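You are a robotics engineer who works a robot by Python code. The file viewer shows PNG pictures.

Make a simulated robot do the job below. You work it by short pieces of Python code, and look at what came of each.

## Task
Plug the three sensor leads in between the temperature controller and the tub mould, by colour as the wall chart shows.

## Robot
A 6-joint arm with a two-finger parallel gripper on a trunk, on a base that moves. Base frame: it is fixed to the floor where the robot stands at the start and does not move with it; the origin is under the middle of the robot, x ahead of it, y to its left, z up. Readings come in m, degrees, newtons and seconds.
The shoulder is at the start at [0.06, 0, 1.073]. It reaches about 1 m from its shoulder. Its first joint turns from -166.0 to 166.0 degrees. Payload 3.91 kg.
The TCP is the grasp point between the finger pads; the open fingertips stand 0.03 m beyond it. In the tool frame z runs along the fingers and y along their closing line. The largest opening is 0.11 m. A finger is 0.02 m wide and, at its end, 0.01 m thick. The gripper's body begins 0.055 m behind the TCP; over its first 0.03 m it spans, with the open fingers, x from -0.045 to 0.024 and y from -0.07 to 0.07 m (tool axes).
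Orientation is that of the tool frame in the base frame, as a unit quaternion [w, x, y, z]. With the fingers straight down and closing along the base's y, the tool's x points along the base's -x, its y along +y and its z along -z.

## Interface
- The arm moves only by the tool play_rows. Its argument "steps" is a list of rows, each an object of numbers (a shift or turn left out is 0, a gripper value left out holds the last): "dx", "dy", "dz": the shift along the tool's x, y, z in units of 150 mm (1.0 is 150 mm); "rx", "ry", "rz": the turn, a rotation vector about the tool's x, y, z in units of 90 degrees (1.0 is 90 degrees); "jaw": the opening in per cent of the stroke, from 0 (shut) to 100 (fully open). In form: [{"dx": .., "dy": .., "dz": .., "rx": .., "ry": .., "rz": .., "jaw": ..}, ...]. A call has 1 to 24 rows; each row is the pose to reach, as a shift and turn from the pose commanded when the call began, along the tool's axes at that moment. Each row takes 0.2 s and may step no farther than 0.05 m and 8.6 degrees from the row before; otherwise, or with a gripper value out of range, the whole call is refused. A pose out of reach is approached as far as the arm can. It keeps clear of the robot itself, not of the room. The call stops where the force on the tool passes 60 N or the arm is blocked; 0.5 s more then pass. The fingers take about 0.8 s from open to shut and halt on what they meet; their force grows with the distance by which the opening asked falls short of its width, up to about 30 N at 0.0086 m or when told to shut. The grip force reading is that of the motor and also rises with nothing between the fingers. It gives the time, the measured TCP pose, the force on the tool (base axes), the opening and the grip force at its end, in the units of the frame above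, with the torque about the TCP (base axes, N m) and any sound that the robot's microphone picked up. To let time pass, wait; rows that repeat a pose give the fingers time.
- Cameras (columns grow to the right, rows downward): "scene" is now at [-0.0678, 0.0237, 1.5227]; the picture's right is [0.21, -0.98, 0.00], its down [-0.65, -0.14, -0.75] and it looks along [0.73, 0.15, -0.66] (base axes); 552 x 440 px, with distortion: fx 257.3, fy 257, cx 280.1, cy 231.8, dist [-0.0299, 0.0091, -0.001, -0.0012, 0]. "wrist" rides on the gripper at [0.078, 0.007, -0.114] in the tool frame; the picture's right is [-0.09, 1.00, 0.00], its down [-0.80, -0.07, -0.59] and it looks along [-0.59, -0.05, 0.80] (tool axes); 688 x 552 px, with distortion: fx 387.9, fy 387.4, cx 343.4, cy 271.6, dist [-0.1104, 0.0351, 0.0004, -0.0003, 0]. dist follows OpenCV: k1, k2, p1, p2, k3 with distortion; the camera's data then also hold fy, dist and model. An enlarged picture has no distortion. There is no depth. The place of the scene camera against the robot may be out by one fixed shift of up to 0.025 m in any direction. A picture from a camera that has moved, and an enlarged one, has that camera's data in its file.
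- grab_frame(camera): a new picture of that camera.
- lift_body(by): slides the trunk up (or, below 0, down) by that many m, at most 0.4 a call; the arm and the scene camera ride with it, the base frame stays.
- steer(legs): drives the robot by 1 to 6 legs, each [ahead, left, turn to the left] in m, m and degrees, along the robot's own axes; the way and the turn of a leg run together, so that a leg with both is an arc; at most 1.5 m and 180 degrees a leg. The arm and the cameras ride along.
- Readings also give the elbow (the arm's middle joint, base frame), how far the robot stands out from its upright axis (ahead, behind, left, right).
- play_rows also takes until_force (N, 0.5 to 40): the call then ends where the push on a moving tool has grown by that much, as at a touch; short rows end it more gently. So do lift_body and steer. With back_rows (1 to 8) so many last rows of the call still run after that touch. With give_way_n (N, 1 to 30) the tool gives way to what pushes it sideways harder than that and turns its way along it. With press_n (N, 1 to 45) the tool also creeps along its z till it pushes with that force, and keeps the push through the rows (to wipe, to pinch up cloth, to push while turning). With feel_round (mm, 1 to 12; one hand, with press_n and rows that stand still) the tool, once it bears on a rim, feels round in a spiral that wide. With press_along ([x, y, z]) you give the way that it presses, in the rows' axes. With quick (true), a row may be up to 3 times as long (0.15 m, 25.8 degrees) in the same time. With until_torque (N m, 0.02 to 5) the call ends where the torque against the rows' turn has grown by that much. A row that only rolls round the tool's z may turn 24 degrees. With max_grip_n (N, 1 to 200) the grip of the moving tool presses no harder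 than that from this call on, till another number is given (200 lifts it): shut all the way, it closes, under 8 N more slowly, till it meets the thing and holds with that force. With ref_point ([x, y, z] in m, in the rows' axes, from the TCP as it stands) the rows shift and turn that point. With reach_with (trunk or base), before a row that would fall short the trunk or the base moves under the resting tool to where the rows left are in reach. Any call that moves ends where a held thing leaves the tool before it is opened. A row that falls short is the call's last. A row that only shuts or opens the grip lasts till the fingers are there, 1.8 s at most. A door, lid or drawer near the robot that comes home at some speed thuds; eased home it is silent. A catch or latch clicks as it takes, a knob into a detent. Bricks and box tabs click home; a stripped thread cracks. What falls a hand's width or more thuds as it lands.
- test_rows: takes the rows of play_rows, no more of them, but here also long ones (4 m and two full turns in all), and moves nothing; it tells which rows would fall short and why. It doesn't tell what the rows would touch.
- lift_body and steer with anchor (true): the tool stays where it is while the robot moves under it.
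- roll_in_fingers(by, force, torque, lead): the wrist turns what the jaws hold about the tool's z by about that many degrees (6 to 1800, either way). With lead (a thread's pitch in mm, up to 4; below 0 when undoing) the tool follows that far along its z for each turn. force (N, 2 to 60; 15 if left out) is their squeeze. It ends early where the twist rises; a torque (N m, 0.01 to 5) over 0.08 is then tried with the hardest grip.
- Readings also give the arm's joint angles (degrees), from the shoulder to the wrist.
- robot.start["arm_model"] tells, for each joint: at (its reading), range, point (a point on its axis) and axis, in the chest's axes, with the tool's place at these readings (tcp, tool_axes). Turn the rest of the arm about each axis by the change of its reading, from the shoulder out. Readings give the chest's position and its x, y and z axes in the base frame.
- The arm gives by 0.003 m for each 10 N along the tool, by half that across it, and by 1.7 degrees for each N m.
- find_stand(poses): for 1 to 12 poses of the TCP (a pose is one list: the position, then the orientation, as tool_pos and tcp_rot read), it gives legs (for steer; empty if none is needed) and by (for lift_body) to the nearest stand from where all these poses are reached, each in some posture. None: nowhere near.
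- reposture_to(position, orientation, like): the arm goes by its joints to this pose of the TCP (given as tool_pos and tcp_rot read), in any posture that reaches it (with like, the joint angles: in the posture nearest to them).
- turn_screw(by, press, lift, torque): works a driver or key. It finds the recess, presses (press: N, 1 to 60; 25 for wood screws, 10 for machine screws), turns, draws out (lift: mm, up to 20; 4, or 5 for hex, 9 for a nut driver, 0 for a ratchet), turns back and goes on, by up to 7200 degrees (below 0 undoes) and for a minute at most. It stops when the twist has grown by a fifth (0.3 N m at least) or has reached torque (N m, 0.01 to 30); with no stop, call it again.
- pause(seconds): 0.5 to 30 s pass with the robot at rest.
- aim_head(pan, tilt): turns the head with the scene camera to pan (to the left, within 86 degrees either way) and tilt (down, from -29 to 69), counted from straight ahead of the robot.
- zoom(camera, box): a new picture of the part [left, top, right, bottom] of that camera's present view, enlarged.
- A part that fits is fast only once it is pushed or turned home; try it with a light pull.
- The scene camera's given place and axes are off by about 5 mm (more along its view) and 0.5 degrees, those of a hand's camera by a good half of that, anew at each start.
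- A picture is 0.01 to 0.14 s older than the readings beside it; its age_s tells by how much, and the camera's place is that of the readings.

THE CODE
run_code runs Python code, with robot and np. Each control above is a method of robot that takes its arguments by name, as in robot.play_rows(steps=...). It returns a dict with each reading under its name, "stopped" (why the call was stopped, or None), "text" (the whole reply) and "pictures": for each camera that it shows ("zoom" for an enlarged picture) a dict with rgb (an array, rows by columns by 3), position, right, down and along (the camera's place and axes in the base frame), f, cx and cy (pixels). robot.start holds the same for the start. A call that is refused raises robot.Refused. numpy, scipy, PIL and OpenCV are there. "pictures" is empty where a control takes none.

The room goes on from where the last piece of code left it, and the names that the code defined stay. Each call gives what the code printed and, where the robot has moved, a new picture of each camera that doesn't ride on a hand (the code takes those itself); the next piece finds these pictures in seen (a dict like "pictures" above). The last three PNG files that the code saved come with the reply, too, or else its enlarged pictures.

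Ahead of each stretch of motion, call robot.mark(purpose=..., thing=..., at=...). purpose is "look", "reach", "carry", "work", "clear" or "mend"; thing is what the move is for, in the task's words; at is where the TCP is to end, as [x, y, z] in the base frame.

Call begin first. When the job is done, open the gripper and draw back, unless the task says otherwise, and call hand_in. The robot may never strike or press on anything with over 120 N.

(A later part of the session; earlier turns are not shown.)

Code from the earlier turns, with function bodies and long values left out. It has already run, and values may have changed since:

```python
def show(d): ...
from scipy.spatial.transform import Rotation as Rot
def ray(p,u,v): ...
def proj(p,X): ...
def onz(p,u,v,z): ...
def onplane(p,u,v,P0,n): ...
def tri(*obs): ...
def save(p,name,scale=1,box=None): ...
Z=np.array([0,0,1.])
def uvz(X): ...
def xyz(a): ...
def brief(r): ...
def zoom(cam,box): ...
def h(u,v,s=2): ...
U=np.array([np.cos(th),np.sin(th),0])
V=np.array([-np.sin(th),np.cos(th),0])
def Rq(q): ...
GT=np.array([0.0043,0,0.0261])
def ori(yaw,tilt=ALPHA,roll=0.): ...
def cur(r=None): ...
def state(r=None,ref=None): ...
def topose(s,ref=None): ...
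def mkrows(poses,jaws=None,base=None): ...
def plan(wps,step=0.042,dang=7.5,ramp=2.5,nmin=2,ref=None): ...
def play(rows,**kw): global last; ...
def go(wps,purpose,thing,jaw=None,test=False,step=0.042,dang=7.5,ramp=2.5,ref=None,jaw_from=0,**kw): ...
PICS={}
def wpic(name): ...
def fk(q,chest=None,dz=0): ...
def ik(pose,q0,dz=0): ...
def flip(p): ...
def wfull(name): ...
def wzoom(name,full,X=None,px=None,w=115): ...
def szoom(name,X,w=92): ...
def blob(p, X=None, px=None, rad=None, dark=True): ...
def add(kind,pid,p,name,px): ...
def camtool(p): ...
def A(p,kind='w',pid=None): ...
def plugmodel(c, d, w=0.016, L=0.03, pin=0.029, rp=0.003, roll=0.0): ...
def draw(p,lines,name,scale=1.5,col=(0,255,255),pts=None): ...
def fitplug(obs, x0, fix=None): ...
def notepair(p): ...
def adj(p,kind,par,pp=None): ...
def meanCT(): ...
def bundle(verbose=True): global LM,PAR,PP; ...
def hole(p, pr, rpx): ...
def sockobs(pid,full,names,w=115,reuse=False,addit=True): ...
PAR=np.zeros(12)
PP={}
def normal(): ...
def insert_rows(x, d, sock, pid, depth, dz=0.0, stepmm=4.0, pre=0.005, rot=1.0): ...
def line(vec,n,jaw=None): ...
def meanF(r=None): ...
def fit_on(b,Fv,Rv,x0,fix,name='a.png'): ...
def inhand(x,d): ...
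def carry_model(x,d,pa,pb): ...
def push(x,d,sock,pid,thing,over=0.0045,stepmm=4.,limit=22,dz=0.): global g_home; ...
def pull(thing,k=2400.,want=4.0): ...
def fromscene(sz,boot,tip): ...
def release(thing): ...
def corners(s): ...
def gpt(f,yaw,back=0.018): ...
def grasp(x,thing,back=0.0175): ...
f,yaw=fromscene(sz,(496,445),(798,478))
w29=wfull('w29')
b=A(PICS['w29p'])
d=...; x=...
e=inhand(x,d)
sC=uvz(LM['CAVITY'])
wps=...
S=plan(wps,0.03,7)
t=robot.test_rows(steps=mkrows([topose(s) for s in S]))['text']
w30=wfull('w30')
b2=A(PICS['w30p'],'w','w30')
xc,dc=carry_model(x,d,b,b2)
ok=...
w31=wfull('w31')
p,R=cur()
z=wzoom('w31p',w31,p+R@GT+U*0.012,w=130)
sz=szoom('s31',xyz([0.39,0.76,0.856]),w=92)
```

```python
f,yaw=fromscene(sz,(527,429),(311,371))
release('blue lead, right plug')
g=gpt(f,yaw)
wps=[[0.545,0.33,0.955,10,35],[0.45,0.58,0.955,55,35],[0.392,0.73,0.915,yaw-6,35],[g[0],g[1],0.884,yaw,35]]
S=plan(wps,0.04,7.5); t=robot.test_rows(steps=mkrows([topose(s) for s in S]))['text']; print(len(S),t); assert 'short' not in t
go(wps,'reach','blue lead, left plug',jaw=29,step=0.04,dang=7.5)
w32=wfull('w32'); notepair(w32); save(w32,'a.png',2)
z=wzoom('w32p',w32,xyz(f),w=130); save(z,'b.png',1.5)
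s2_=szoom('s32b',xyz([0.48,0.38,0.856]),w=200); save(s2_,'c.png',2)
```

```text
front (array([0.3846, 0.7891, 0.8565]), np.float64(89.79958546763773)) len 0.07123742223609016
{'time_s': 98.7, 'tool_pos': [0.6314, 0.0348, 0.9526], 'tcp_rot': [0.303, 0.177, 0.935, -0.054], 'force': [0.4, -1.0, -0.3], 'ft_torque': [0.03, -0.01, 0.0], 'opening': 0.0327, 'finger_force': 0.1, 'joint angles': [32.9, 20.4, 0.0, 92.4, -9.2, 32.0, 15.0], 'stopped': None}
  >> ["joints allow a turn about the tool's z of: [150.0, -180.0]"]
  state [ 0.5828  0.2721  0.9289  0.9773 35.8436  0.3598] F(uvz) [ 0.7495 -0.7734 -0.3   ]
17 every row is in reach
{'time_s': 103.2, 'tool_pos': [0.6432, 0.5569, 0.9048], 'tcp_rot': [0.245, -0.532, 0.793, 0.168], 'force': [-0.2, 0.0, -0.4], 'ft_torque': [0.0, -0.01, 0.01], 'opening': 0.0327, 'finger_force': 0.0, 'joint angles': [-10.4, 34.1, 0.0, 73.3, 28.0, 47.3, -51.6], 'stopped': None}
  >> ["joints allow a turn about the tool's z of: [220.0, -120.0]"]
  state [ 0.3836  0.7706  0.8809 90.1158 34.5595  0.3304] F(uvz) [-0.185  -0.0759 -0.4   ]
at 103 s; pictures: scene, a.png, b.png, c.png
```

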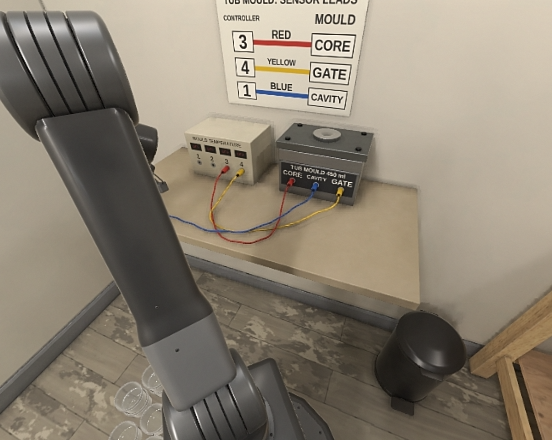

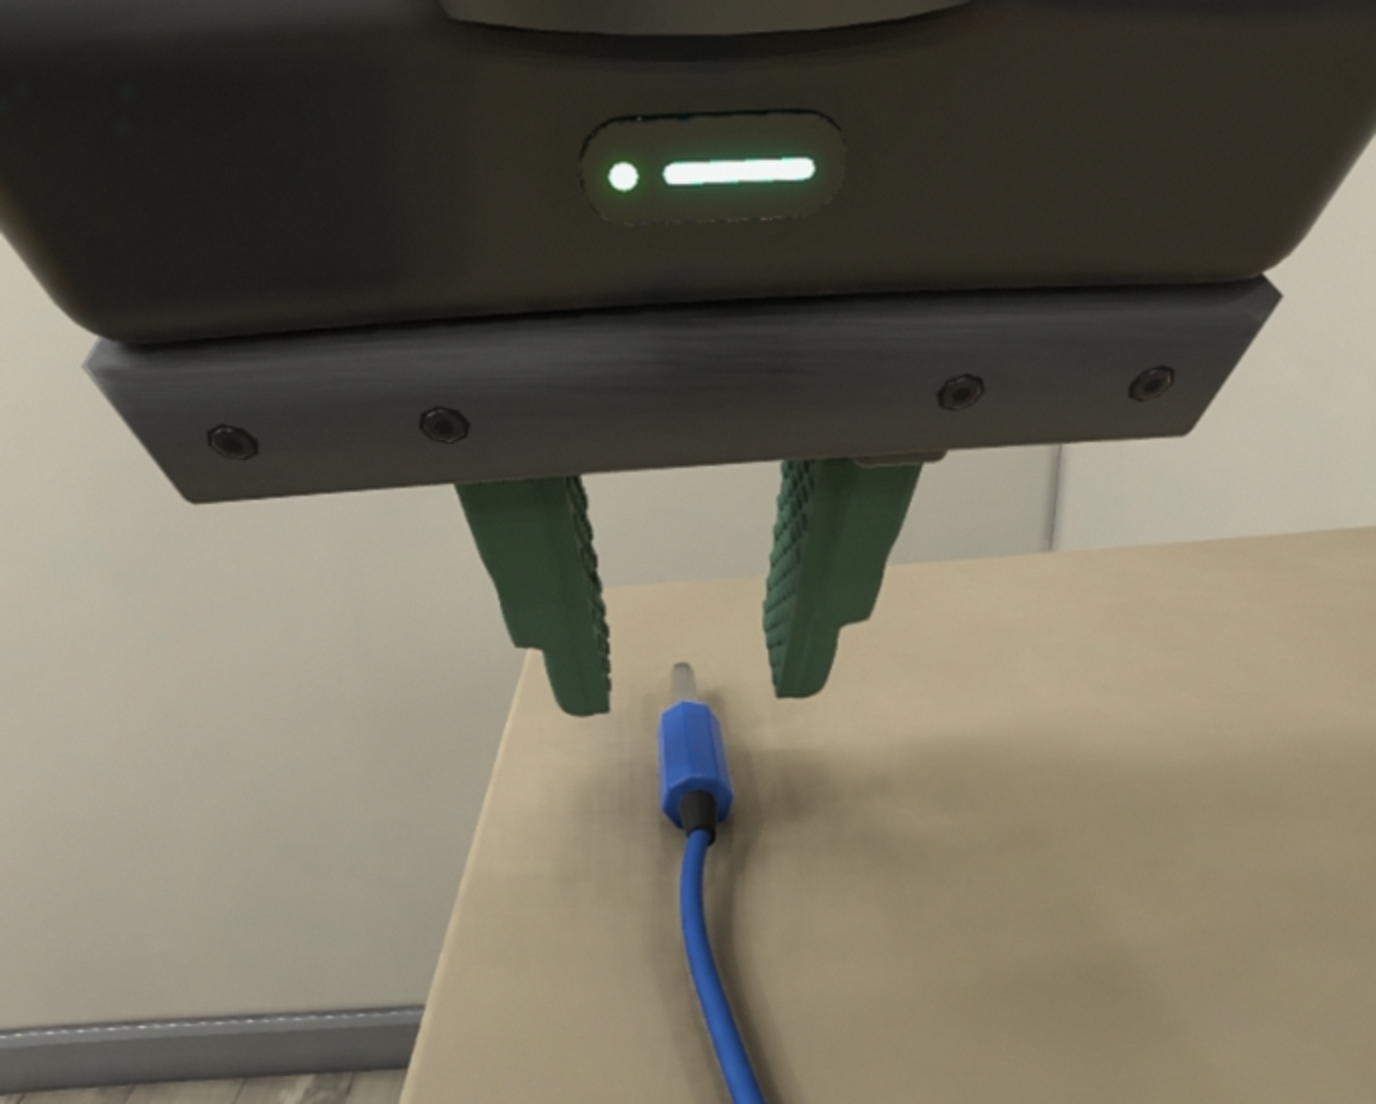

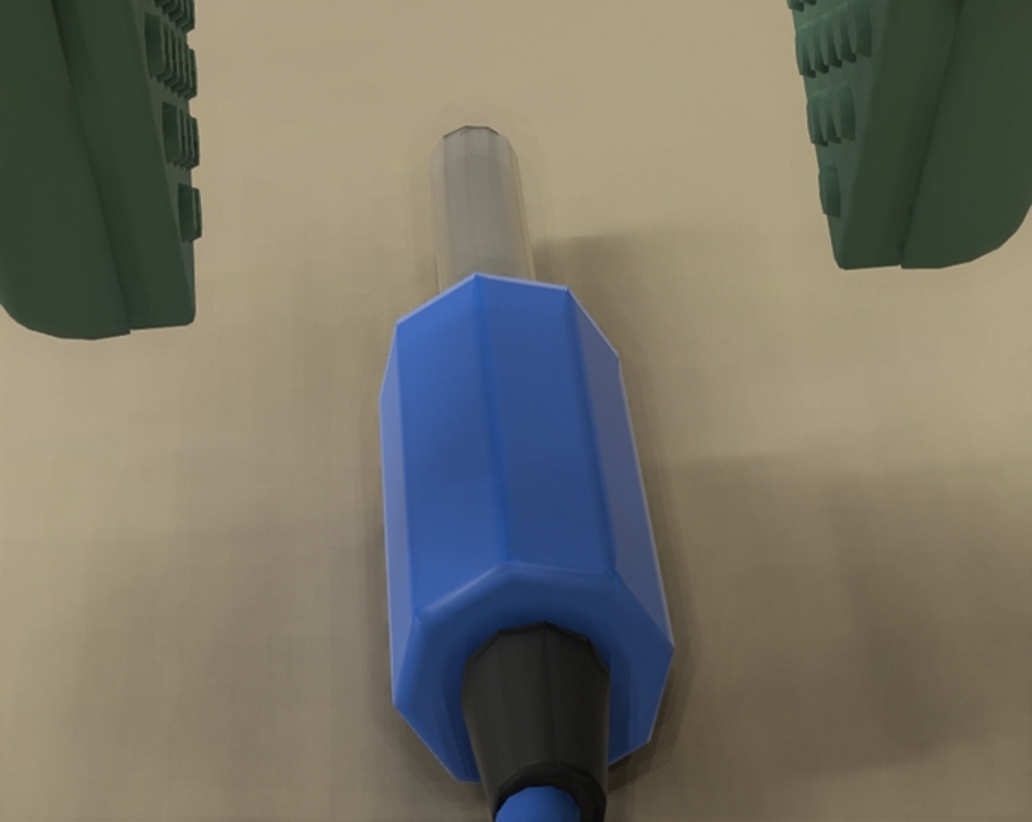

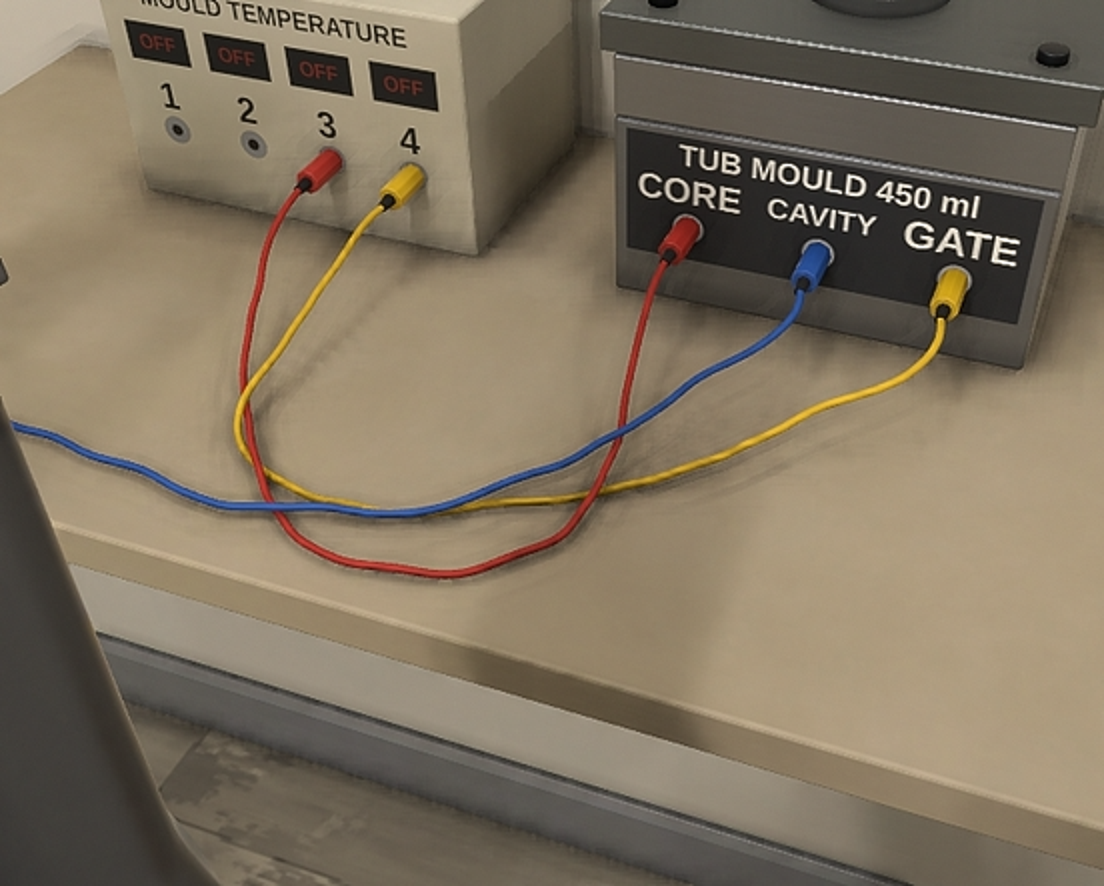

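```python
b=A(PICS['w32p'])
x,d=fit_on(b,{0:(379,403),1:(397,322),2:(475,273),3:(568,288),4:(619,356)},{0:(393,703),1:(416,613),2:(507,560),3:(615,574),4:(673,649),5:(650,741),7:(458,779)},[f[0],f[1],0.856,yaw,0,-30,0.0137,0.0292],{4:(0,0.2)},'c.png')
grasp(x,'blue lead, left plug',0.018)
w33=wfull('w33'); notepair(w33); p,R=cur(); z=wzoom('w33p',w33,p+R@GT+V*0.008,w=130); save(z,'a.png',1.5)
```

```text
fit [  0.3833   0.7883   0.8579  89.6103   0.0016 -30.0733   0.0137   0.0292] rms 0.7414058730824329
{'time_s': 104.8, 'tool_pos': [0.6426, 0.5562, 0.8823], 'tcp_rot': [0.25, -0.526, 0.796, 0.168], 'force': [-0.5, 0.7, -0.3], 'ft_torque': [0.01, 0.01, -0.03], 'opening': 0.0137, 'finger_force': 30.0, 'joint angles': [-10.4, 35.3, 0.0, 75.3, 29.6, 43.8, -53.2], 'stopped': None}
  >> ['mean force: [0.03, -0.1, 0.33]', "joints allow a turn about the tool's z of: [220.0, -120.0]"]
  state [ 0.3835  0.7699  0.8585 89.2943 35.0407  0.2551] F(uvz) [-0.7282  0.4579 -0.3   ]
at 105 s; pictures: scene, c.png, a.png
```

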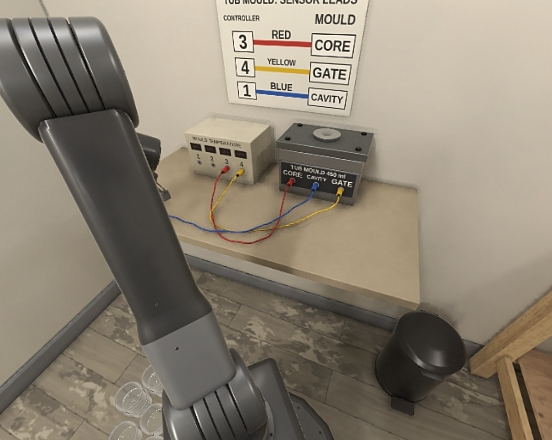

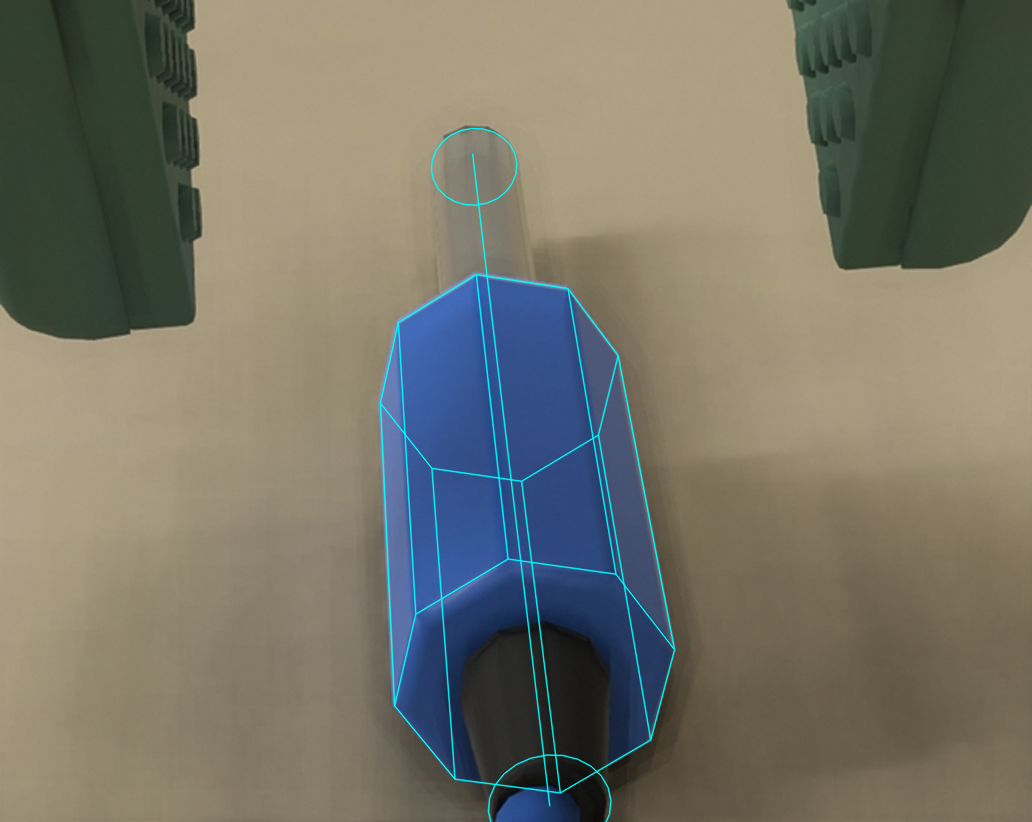

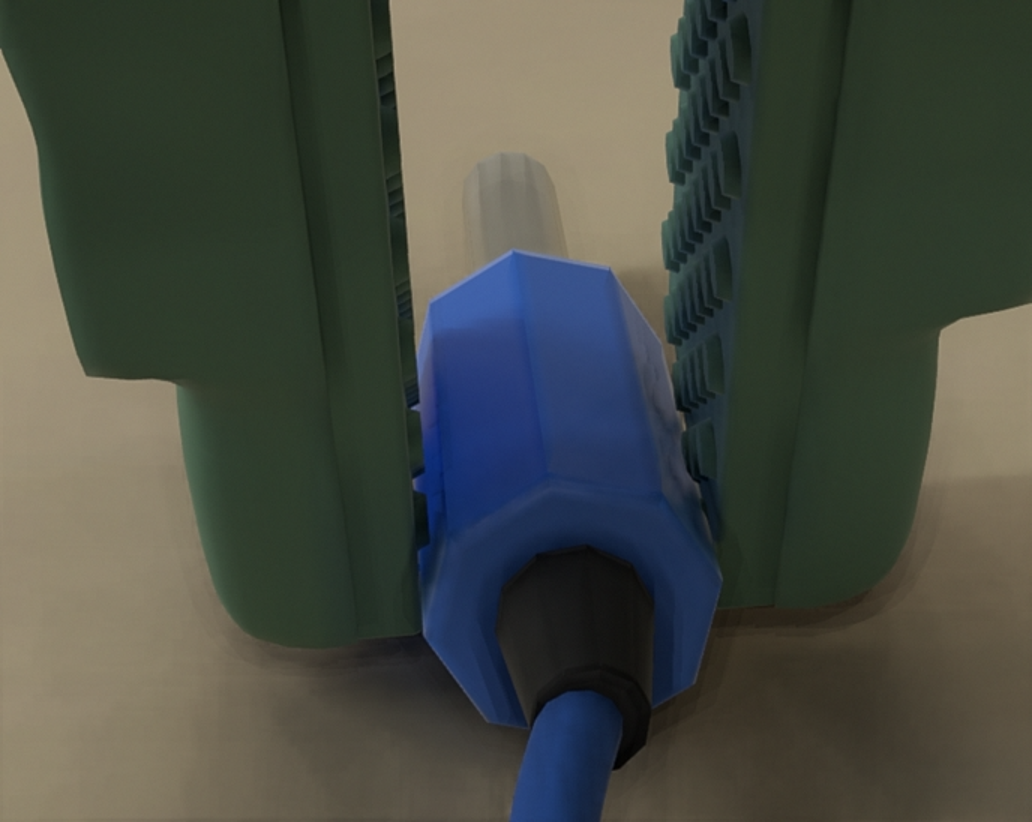

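```python
b=A(PICS['w33p'])
x,d=fit_on(b,{1:(431,304),2:(514,250),3:(610,268)},{0:(423,634),2:(548,478),3:(662,496),4:(722,579),5:(696,682),7:(488,722)},[0.383,0.788,0.857,89.5,0,-30,0.0137,0.0292],{},'c.png')
e=inhand(x,d); assert e[0]>0.0145
sC=uvz(LM['1'])
wps=[[0.392,0.757,0.885,80,35],[0.45,0.715,0.912,42,35],[0.515,0.690,0.908,9,35],[sC[0]-e[0]-0.030-0.014,sC[1]-e[1],sC[2]-e[2],-0.2,35]]
S=plan(wps,0.03,7); t=robot.test_rows(steps=mkrows([topose(s) for s in S]))['text']; print(t); assert 'short' not in t
go(wps,'carry','blue lead, left plug',step=0.03,dang=7)
w34=wfull('w34'); notepair(w34); save(w34,'a.png',2)
p,R=cur(); z=wzoom('w34p',w34,p+R@GT+U*0.022,w=130)
o=sockobs('w34',w34,['2']); bundle(False)
b2=A(z,'w','w34'); xc,dc=carry_model(x,d,b,b2); print('carried',xc,uvz(xyz(xc[:3])+dc*0.03-LM['1']),(proj(b2,LM['1'])+.5)*1.5-.5)
draw(b2,plugmodel(xyz(xc[:3]),dc,x[6],x[7],pin=0.03,roll=x[5]),'b.png')
```

```text
fit [  0.3851   0.7875   0.8556  88.9254  -0.5635 -29.174    0.0137   0.0292] rms 0.9147468487887943
front rel G: fwd 0.0176 left -0.0014 up -0.0029; yaw -0.37 pitch -0.60
every row is in reach
{'time_s': 108.4, 'tool_pos': [0.7716, 0.4254, 0.9269], 'tcp_rot': [0.297, 0.186, 0.935, -0.06], 'force': [0.3, 0.5, -0.4], 'ft_torque': [-0.02, 0.02, 0.0], 'opening': 0.0137, 'finger_force': 30.1, 'joint angles': [-8.8, 41.9, 0.0, 67.6, -34.9, 52.3, 68.9], 'stopped': None}
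  >> ["joints allow a turn about the tool's z of: [100.0, -240.0]"]
  state [ 0.564   0.6863  0.9031 -0.2332 35.2642 -0.0983] F(uvz) [ 0.0878  0.5764 -0.4   ]
w34 2 got [333.8 271. ] dia mm [6.71 7.55] inl 0.96 off mm [-0.45 -0.16]
cost 20.3 248 wrist [-0.1544  0.1158 -0.6964] [0.236  0.1088 0.1824] sd [0.4205 0.468  0.4071] scene [12.7954  9.2567  8.4281] [ 0.0407 -0.3258  0.0626]
carried [  0.5838   0.6864   0.9017  -0.466   -0.396  -29.174    0.0137   0.0292] [-0.0114  0.0016  0.0022] [[501.9551 218.6878]]
at 108 s; pictures: scene, c.png, a.png, b.png
```

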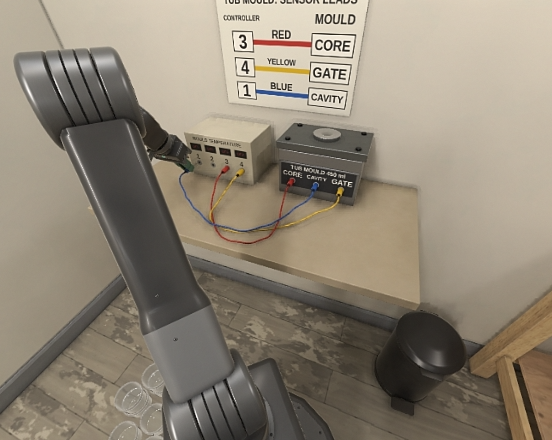

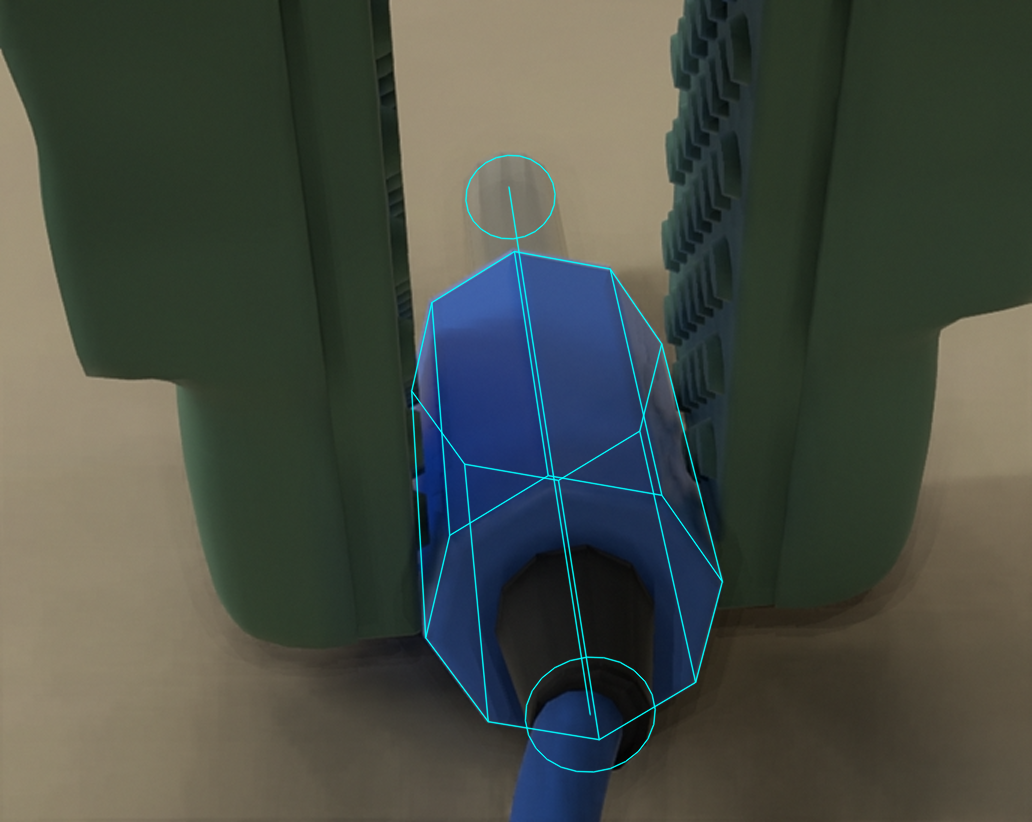

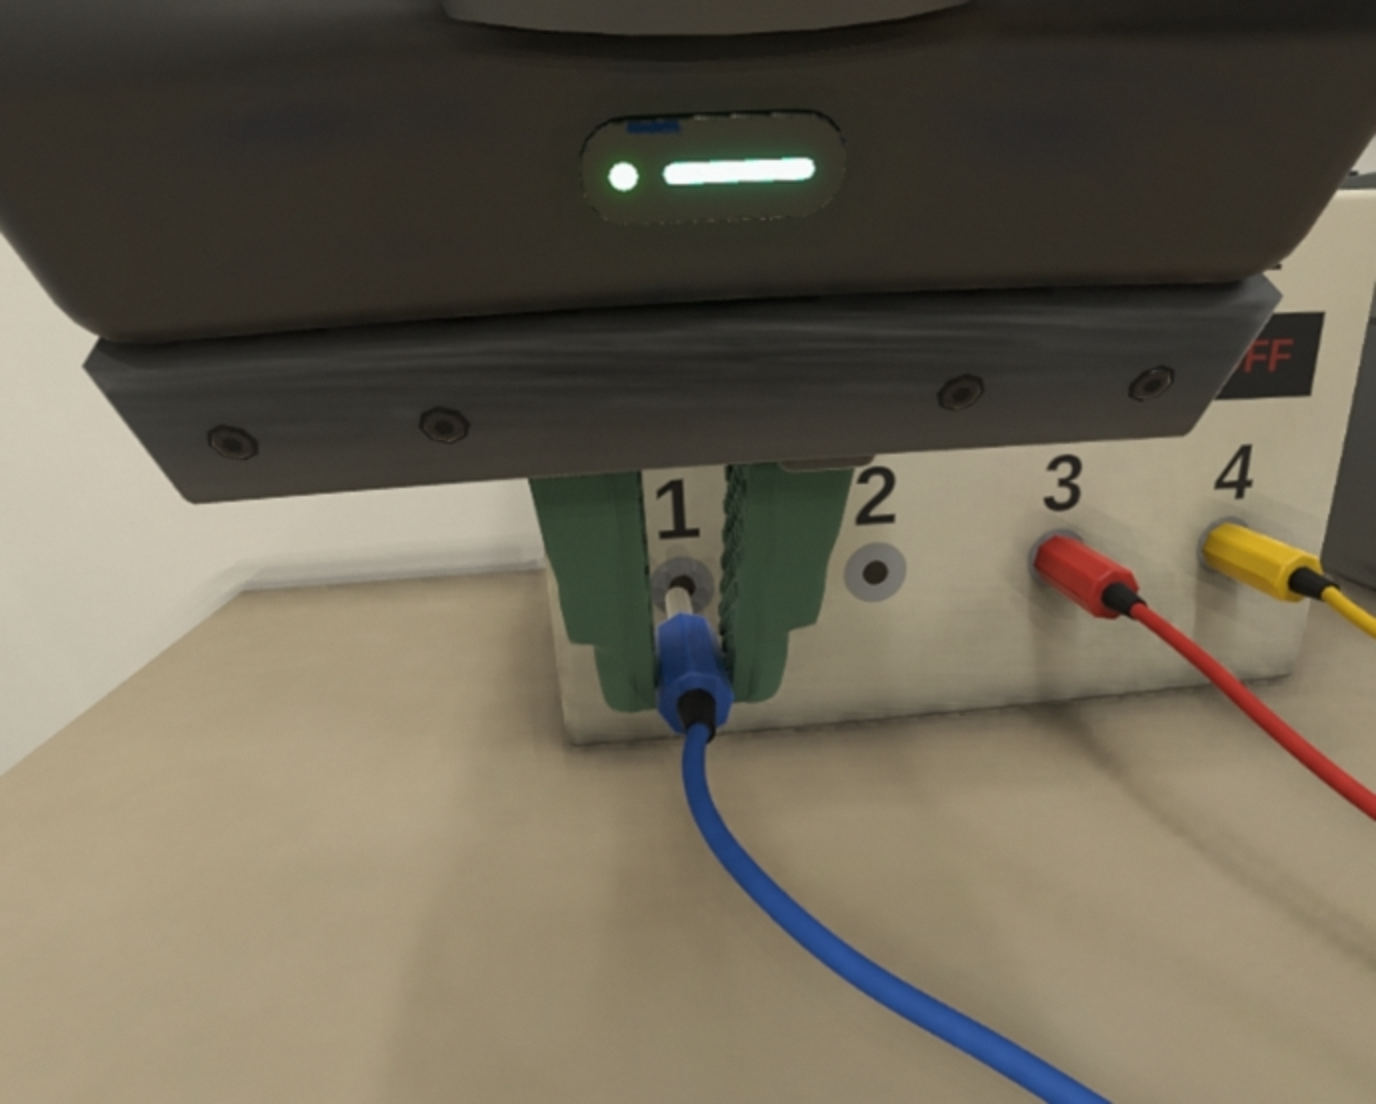

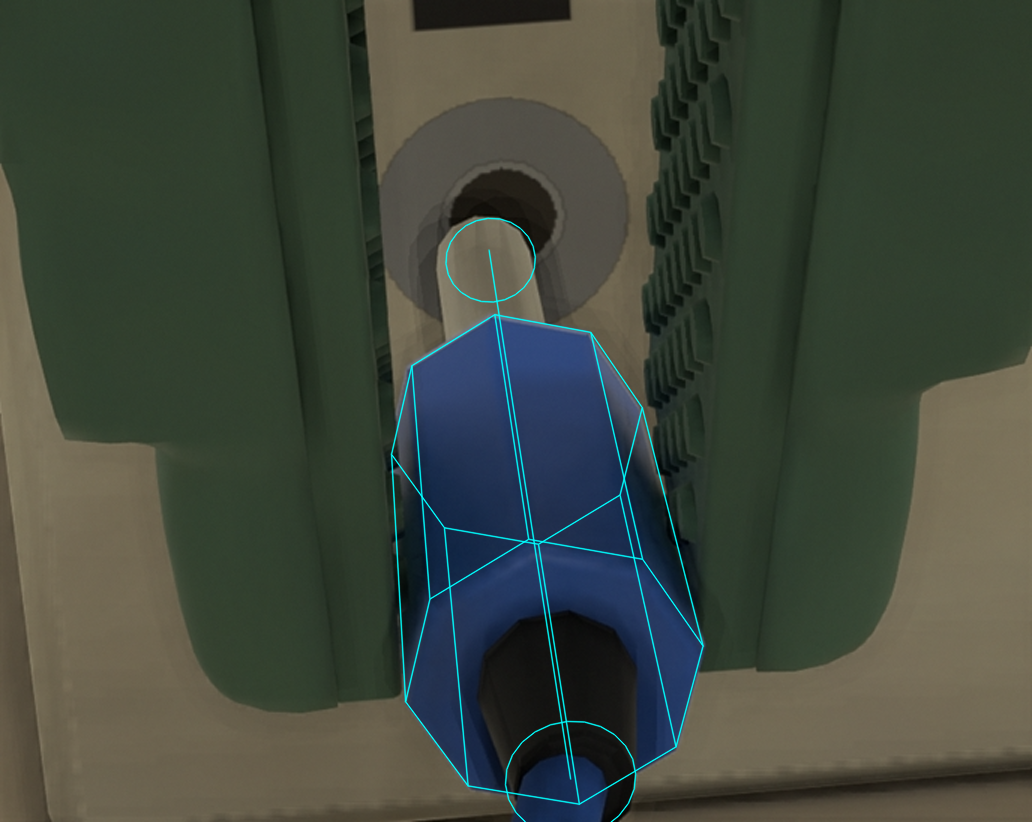

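```python
add('w','w34',PICS['w34p'],'1',h(503,217.5,1.5)); bundle(False)
b2=A(PICS['w34p'],'w','w34'); xc,dc=carry_model(x,d,b,b2)
dc=Rot.from_rotvec(Z*np.radians(0.4)).as_matrix()@dc
print('carried',xc,uvz(xyz(xc[:3])+dc*0.03-LM['1']))
ok=push(xc,dc,'1','w34','blue lead into controller socket 1',over=0.005)
if ok: ok=pull('blue lead in controller socket 1',k=2300.)
print(ok)
w35=wfull('w35'); notepair(w35); p,R=cur(); z=wzoom('w35p',w35,p+R@GT+U*0.012,w=130); save(z,'a.png',1.5)
```

```text
cost 20.4 250 wrist [-0.127   0.1107 -0.726 ] [0.2327 0.0979 0.1777] sd [0.4155 0.4672 0.4005] scene [12.6851  9.3346  8.4377] [ 0.0456 -0.3181  0.068 ]
carried [  0.5836   0.6864   0.9017  -0.4649  -0.3976 -29.174    0.0137   0.0292] [-0.0116  0.0018  0.0022]
gap 0.011649082891481975 lateral [-0.     -0.0018 -0.0022] turn [-0.0016 -0.3976 -0.159 ]
{'time_s': 111.4, 'tool_pos': [0.8102, 0.4071, 0.9252], 'tcp_rot': [0.296, 0.186, 0.935, -0.059], 'force': [-10.0, 2.3, -1.4], 'ft_torque': [0.08, 0.28, -0.03], 'opening': 0.0137, 'finger_force': 30.1, 'joint angles': [-5.7, 45.9, 0.0, 60.6, -32.6, 53.4, 63.7], 'stopped': None}
  >> ["joints allow a turn about the tool's z of: [100.0, -230.0]", 'heard: snap']
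  state [ 0.6066  0.684   0.9014 -0.206  35.1357 -0.0125] F(uvz) [-10.1248  -1.6666  -1.4   ]
advance 0.0426 of 0.0416
{'time_s': 112.2, 'tool_pos': [0.8092, 0.4087, 0.9248], 'tcp_rot': [0.303, 0.186, 0.933, -0.059], 'force': [5.0, -1.0, -0.2], 'ft_torque': [0.01, -0.09, 0.03], 'opening': 0.0137, 'finger_force': 29.9, 'joint angles': [-5.9, 45.4, 0.0, 61.9, -33.7, 52.1, 64.8], 'stopped': None}
  >> ['mean force: [4.39, -0.19, -0.43]', "joints allow a turn about the tool's z of: [100.0, -230.0]"]
  state [ 0.6054  0.6852  0.9011 -0.2003 35.9535  0.1502] F(uvz) [ 5.0055  0.9721 -0.2   ]
pull [ 4.1338  1.49   -0.43  ] moved -0.0011933358896116797
True
at 112 s; pictures: scene, a.png
```

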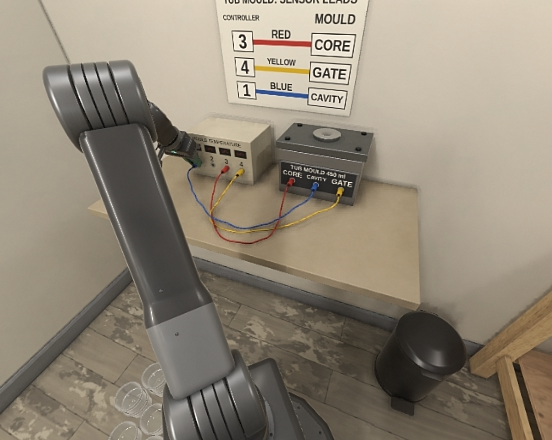

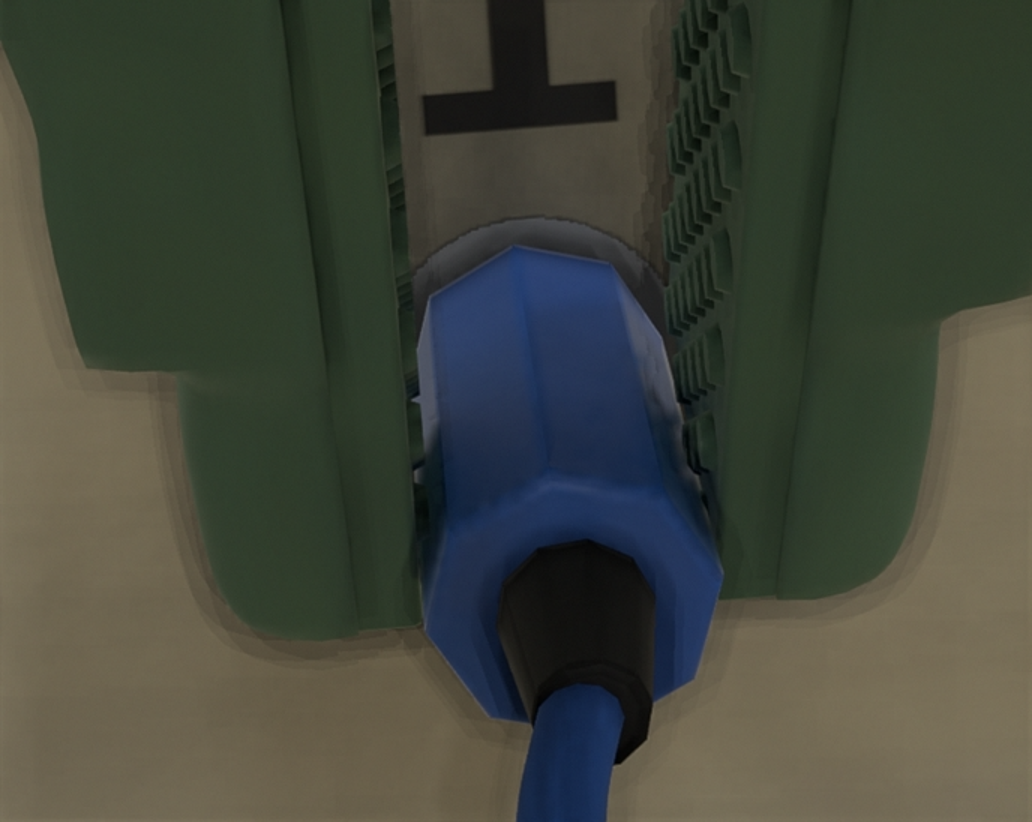

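```python
release('blue lead, left plug')
go([[0.53,0.70,0.985,3,33],[0.43,0.73,1.04,8,28]],'clear','sensor leads',jaw=100,jaw_from=1,step=0.035)
def seated(p,names,name):
    L=[]
    for n_ in names: L+=plugmodel(LM[n_],normal(),0.0137,0.0292,pin=0.0)[:2]
    draw(adj(p,'s',PAR,PP['s2']),L,name,2)
a=szoom('fc',xyz([0.60,0.60,0.90]),w=92); seated(a,['1','3','4'],'a.png')
a=szoom('fm',xyz([0.60,0.272,0.90]),w=92); seated(a,['CORE','CAVITY','GATE'],'b.png')
a=szoom('fa',xyz([0.60,0.42,0.98]),w=320); save(a,'c.png',2)
```

```text
{'time_s': 114.1, 'tool_pos': [0.7888, 0.4152, 0.9518], 'tcp_rot': [0.303, 0.186, 0.933, -0.059], 'force': [-0.1, 0.1, 0.4], 'ft_torque': [-0.03, 0.01, 0.01], 'opening': 0.0326, 'finger_force': 0.0, 'joint angles': [-7.4, 42.2, 0.0, 62.9, -33.3, 54.7, 64.8], 'stopped': None}
  >> ["joints allow a turn about the tool's z of: [100.0, -230.0]"]
  state [ 0.5841  0.6835  0.9281 -0.2003 35.9535  0.1502] F(uvz) [-0.1305  0.0546  0.4   ]
{'time_s': 116.3, 'tool_pos': [0.6685, 0.5152, 1.0661], 'tcp_rot': [0.24, 0.122, 0.963, -0.029], 'force': [-0.4, 0.5, 0.4], 'ft_torque': [-0.04, -0.01, 0.0], 'opening': 0.1094, 'finger_force': 0.0, 'joint angles': [-20.2, 31.3, 0.0, 58.1, -23.5, 74.8, 58.1], 'stopped': None}
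  >> ["joints allow a turn about the tool's z of: [110.0, -230.0]"]
  state [ 0.4314  0.7316  1.041   7.8982 27.9689  0.1549] F(uvz) [-0.5598  0.3108  0.4   ]
at 116 s; pictures: scene, a.png, b.png, c.png
```

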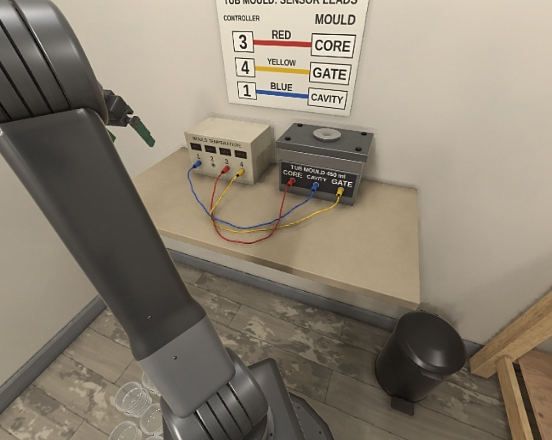

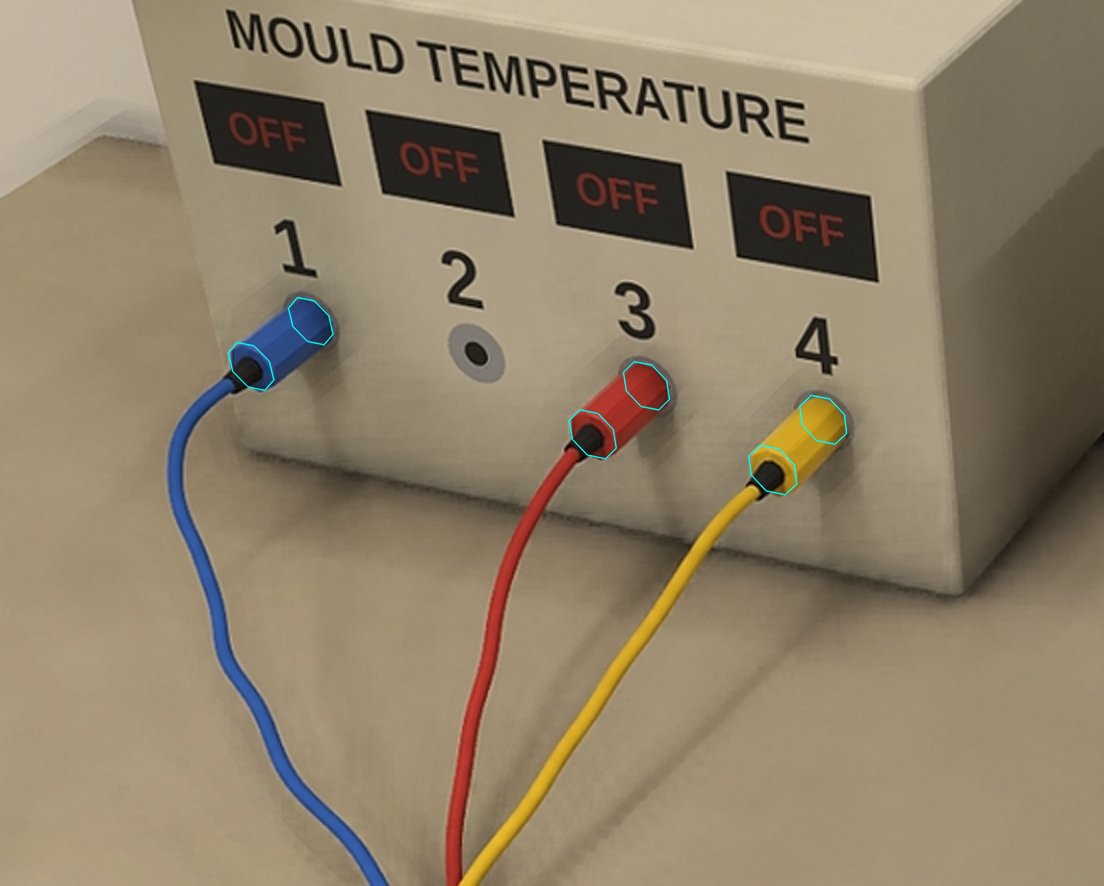

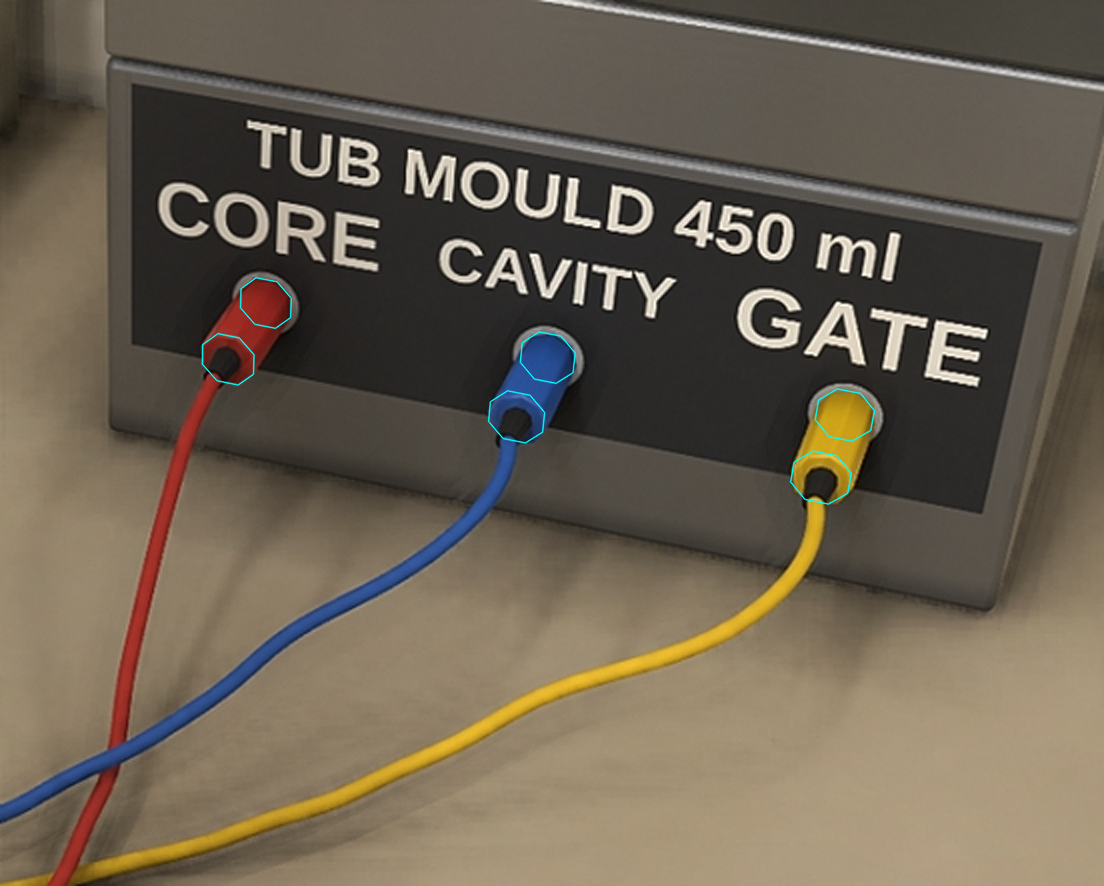

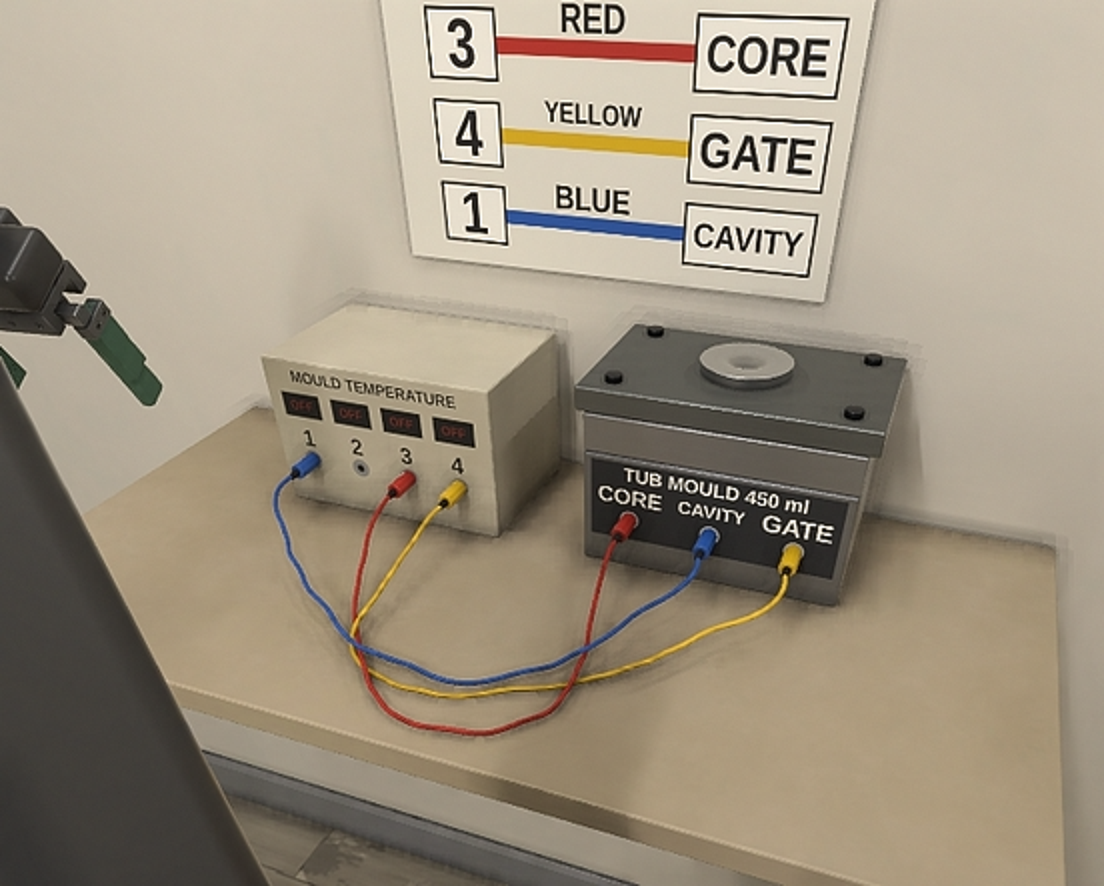

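Request:
hand_in()

```text
Handed in.
```

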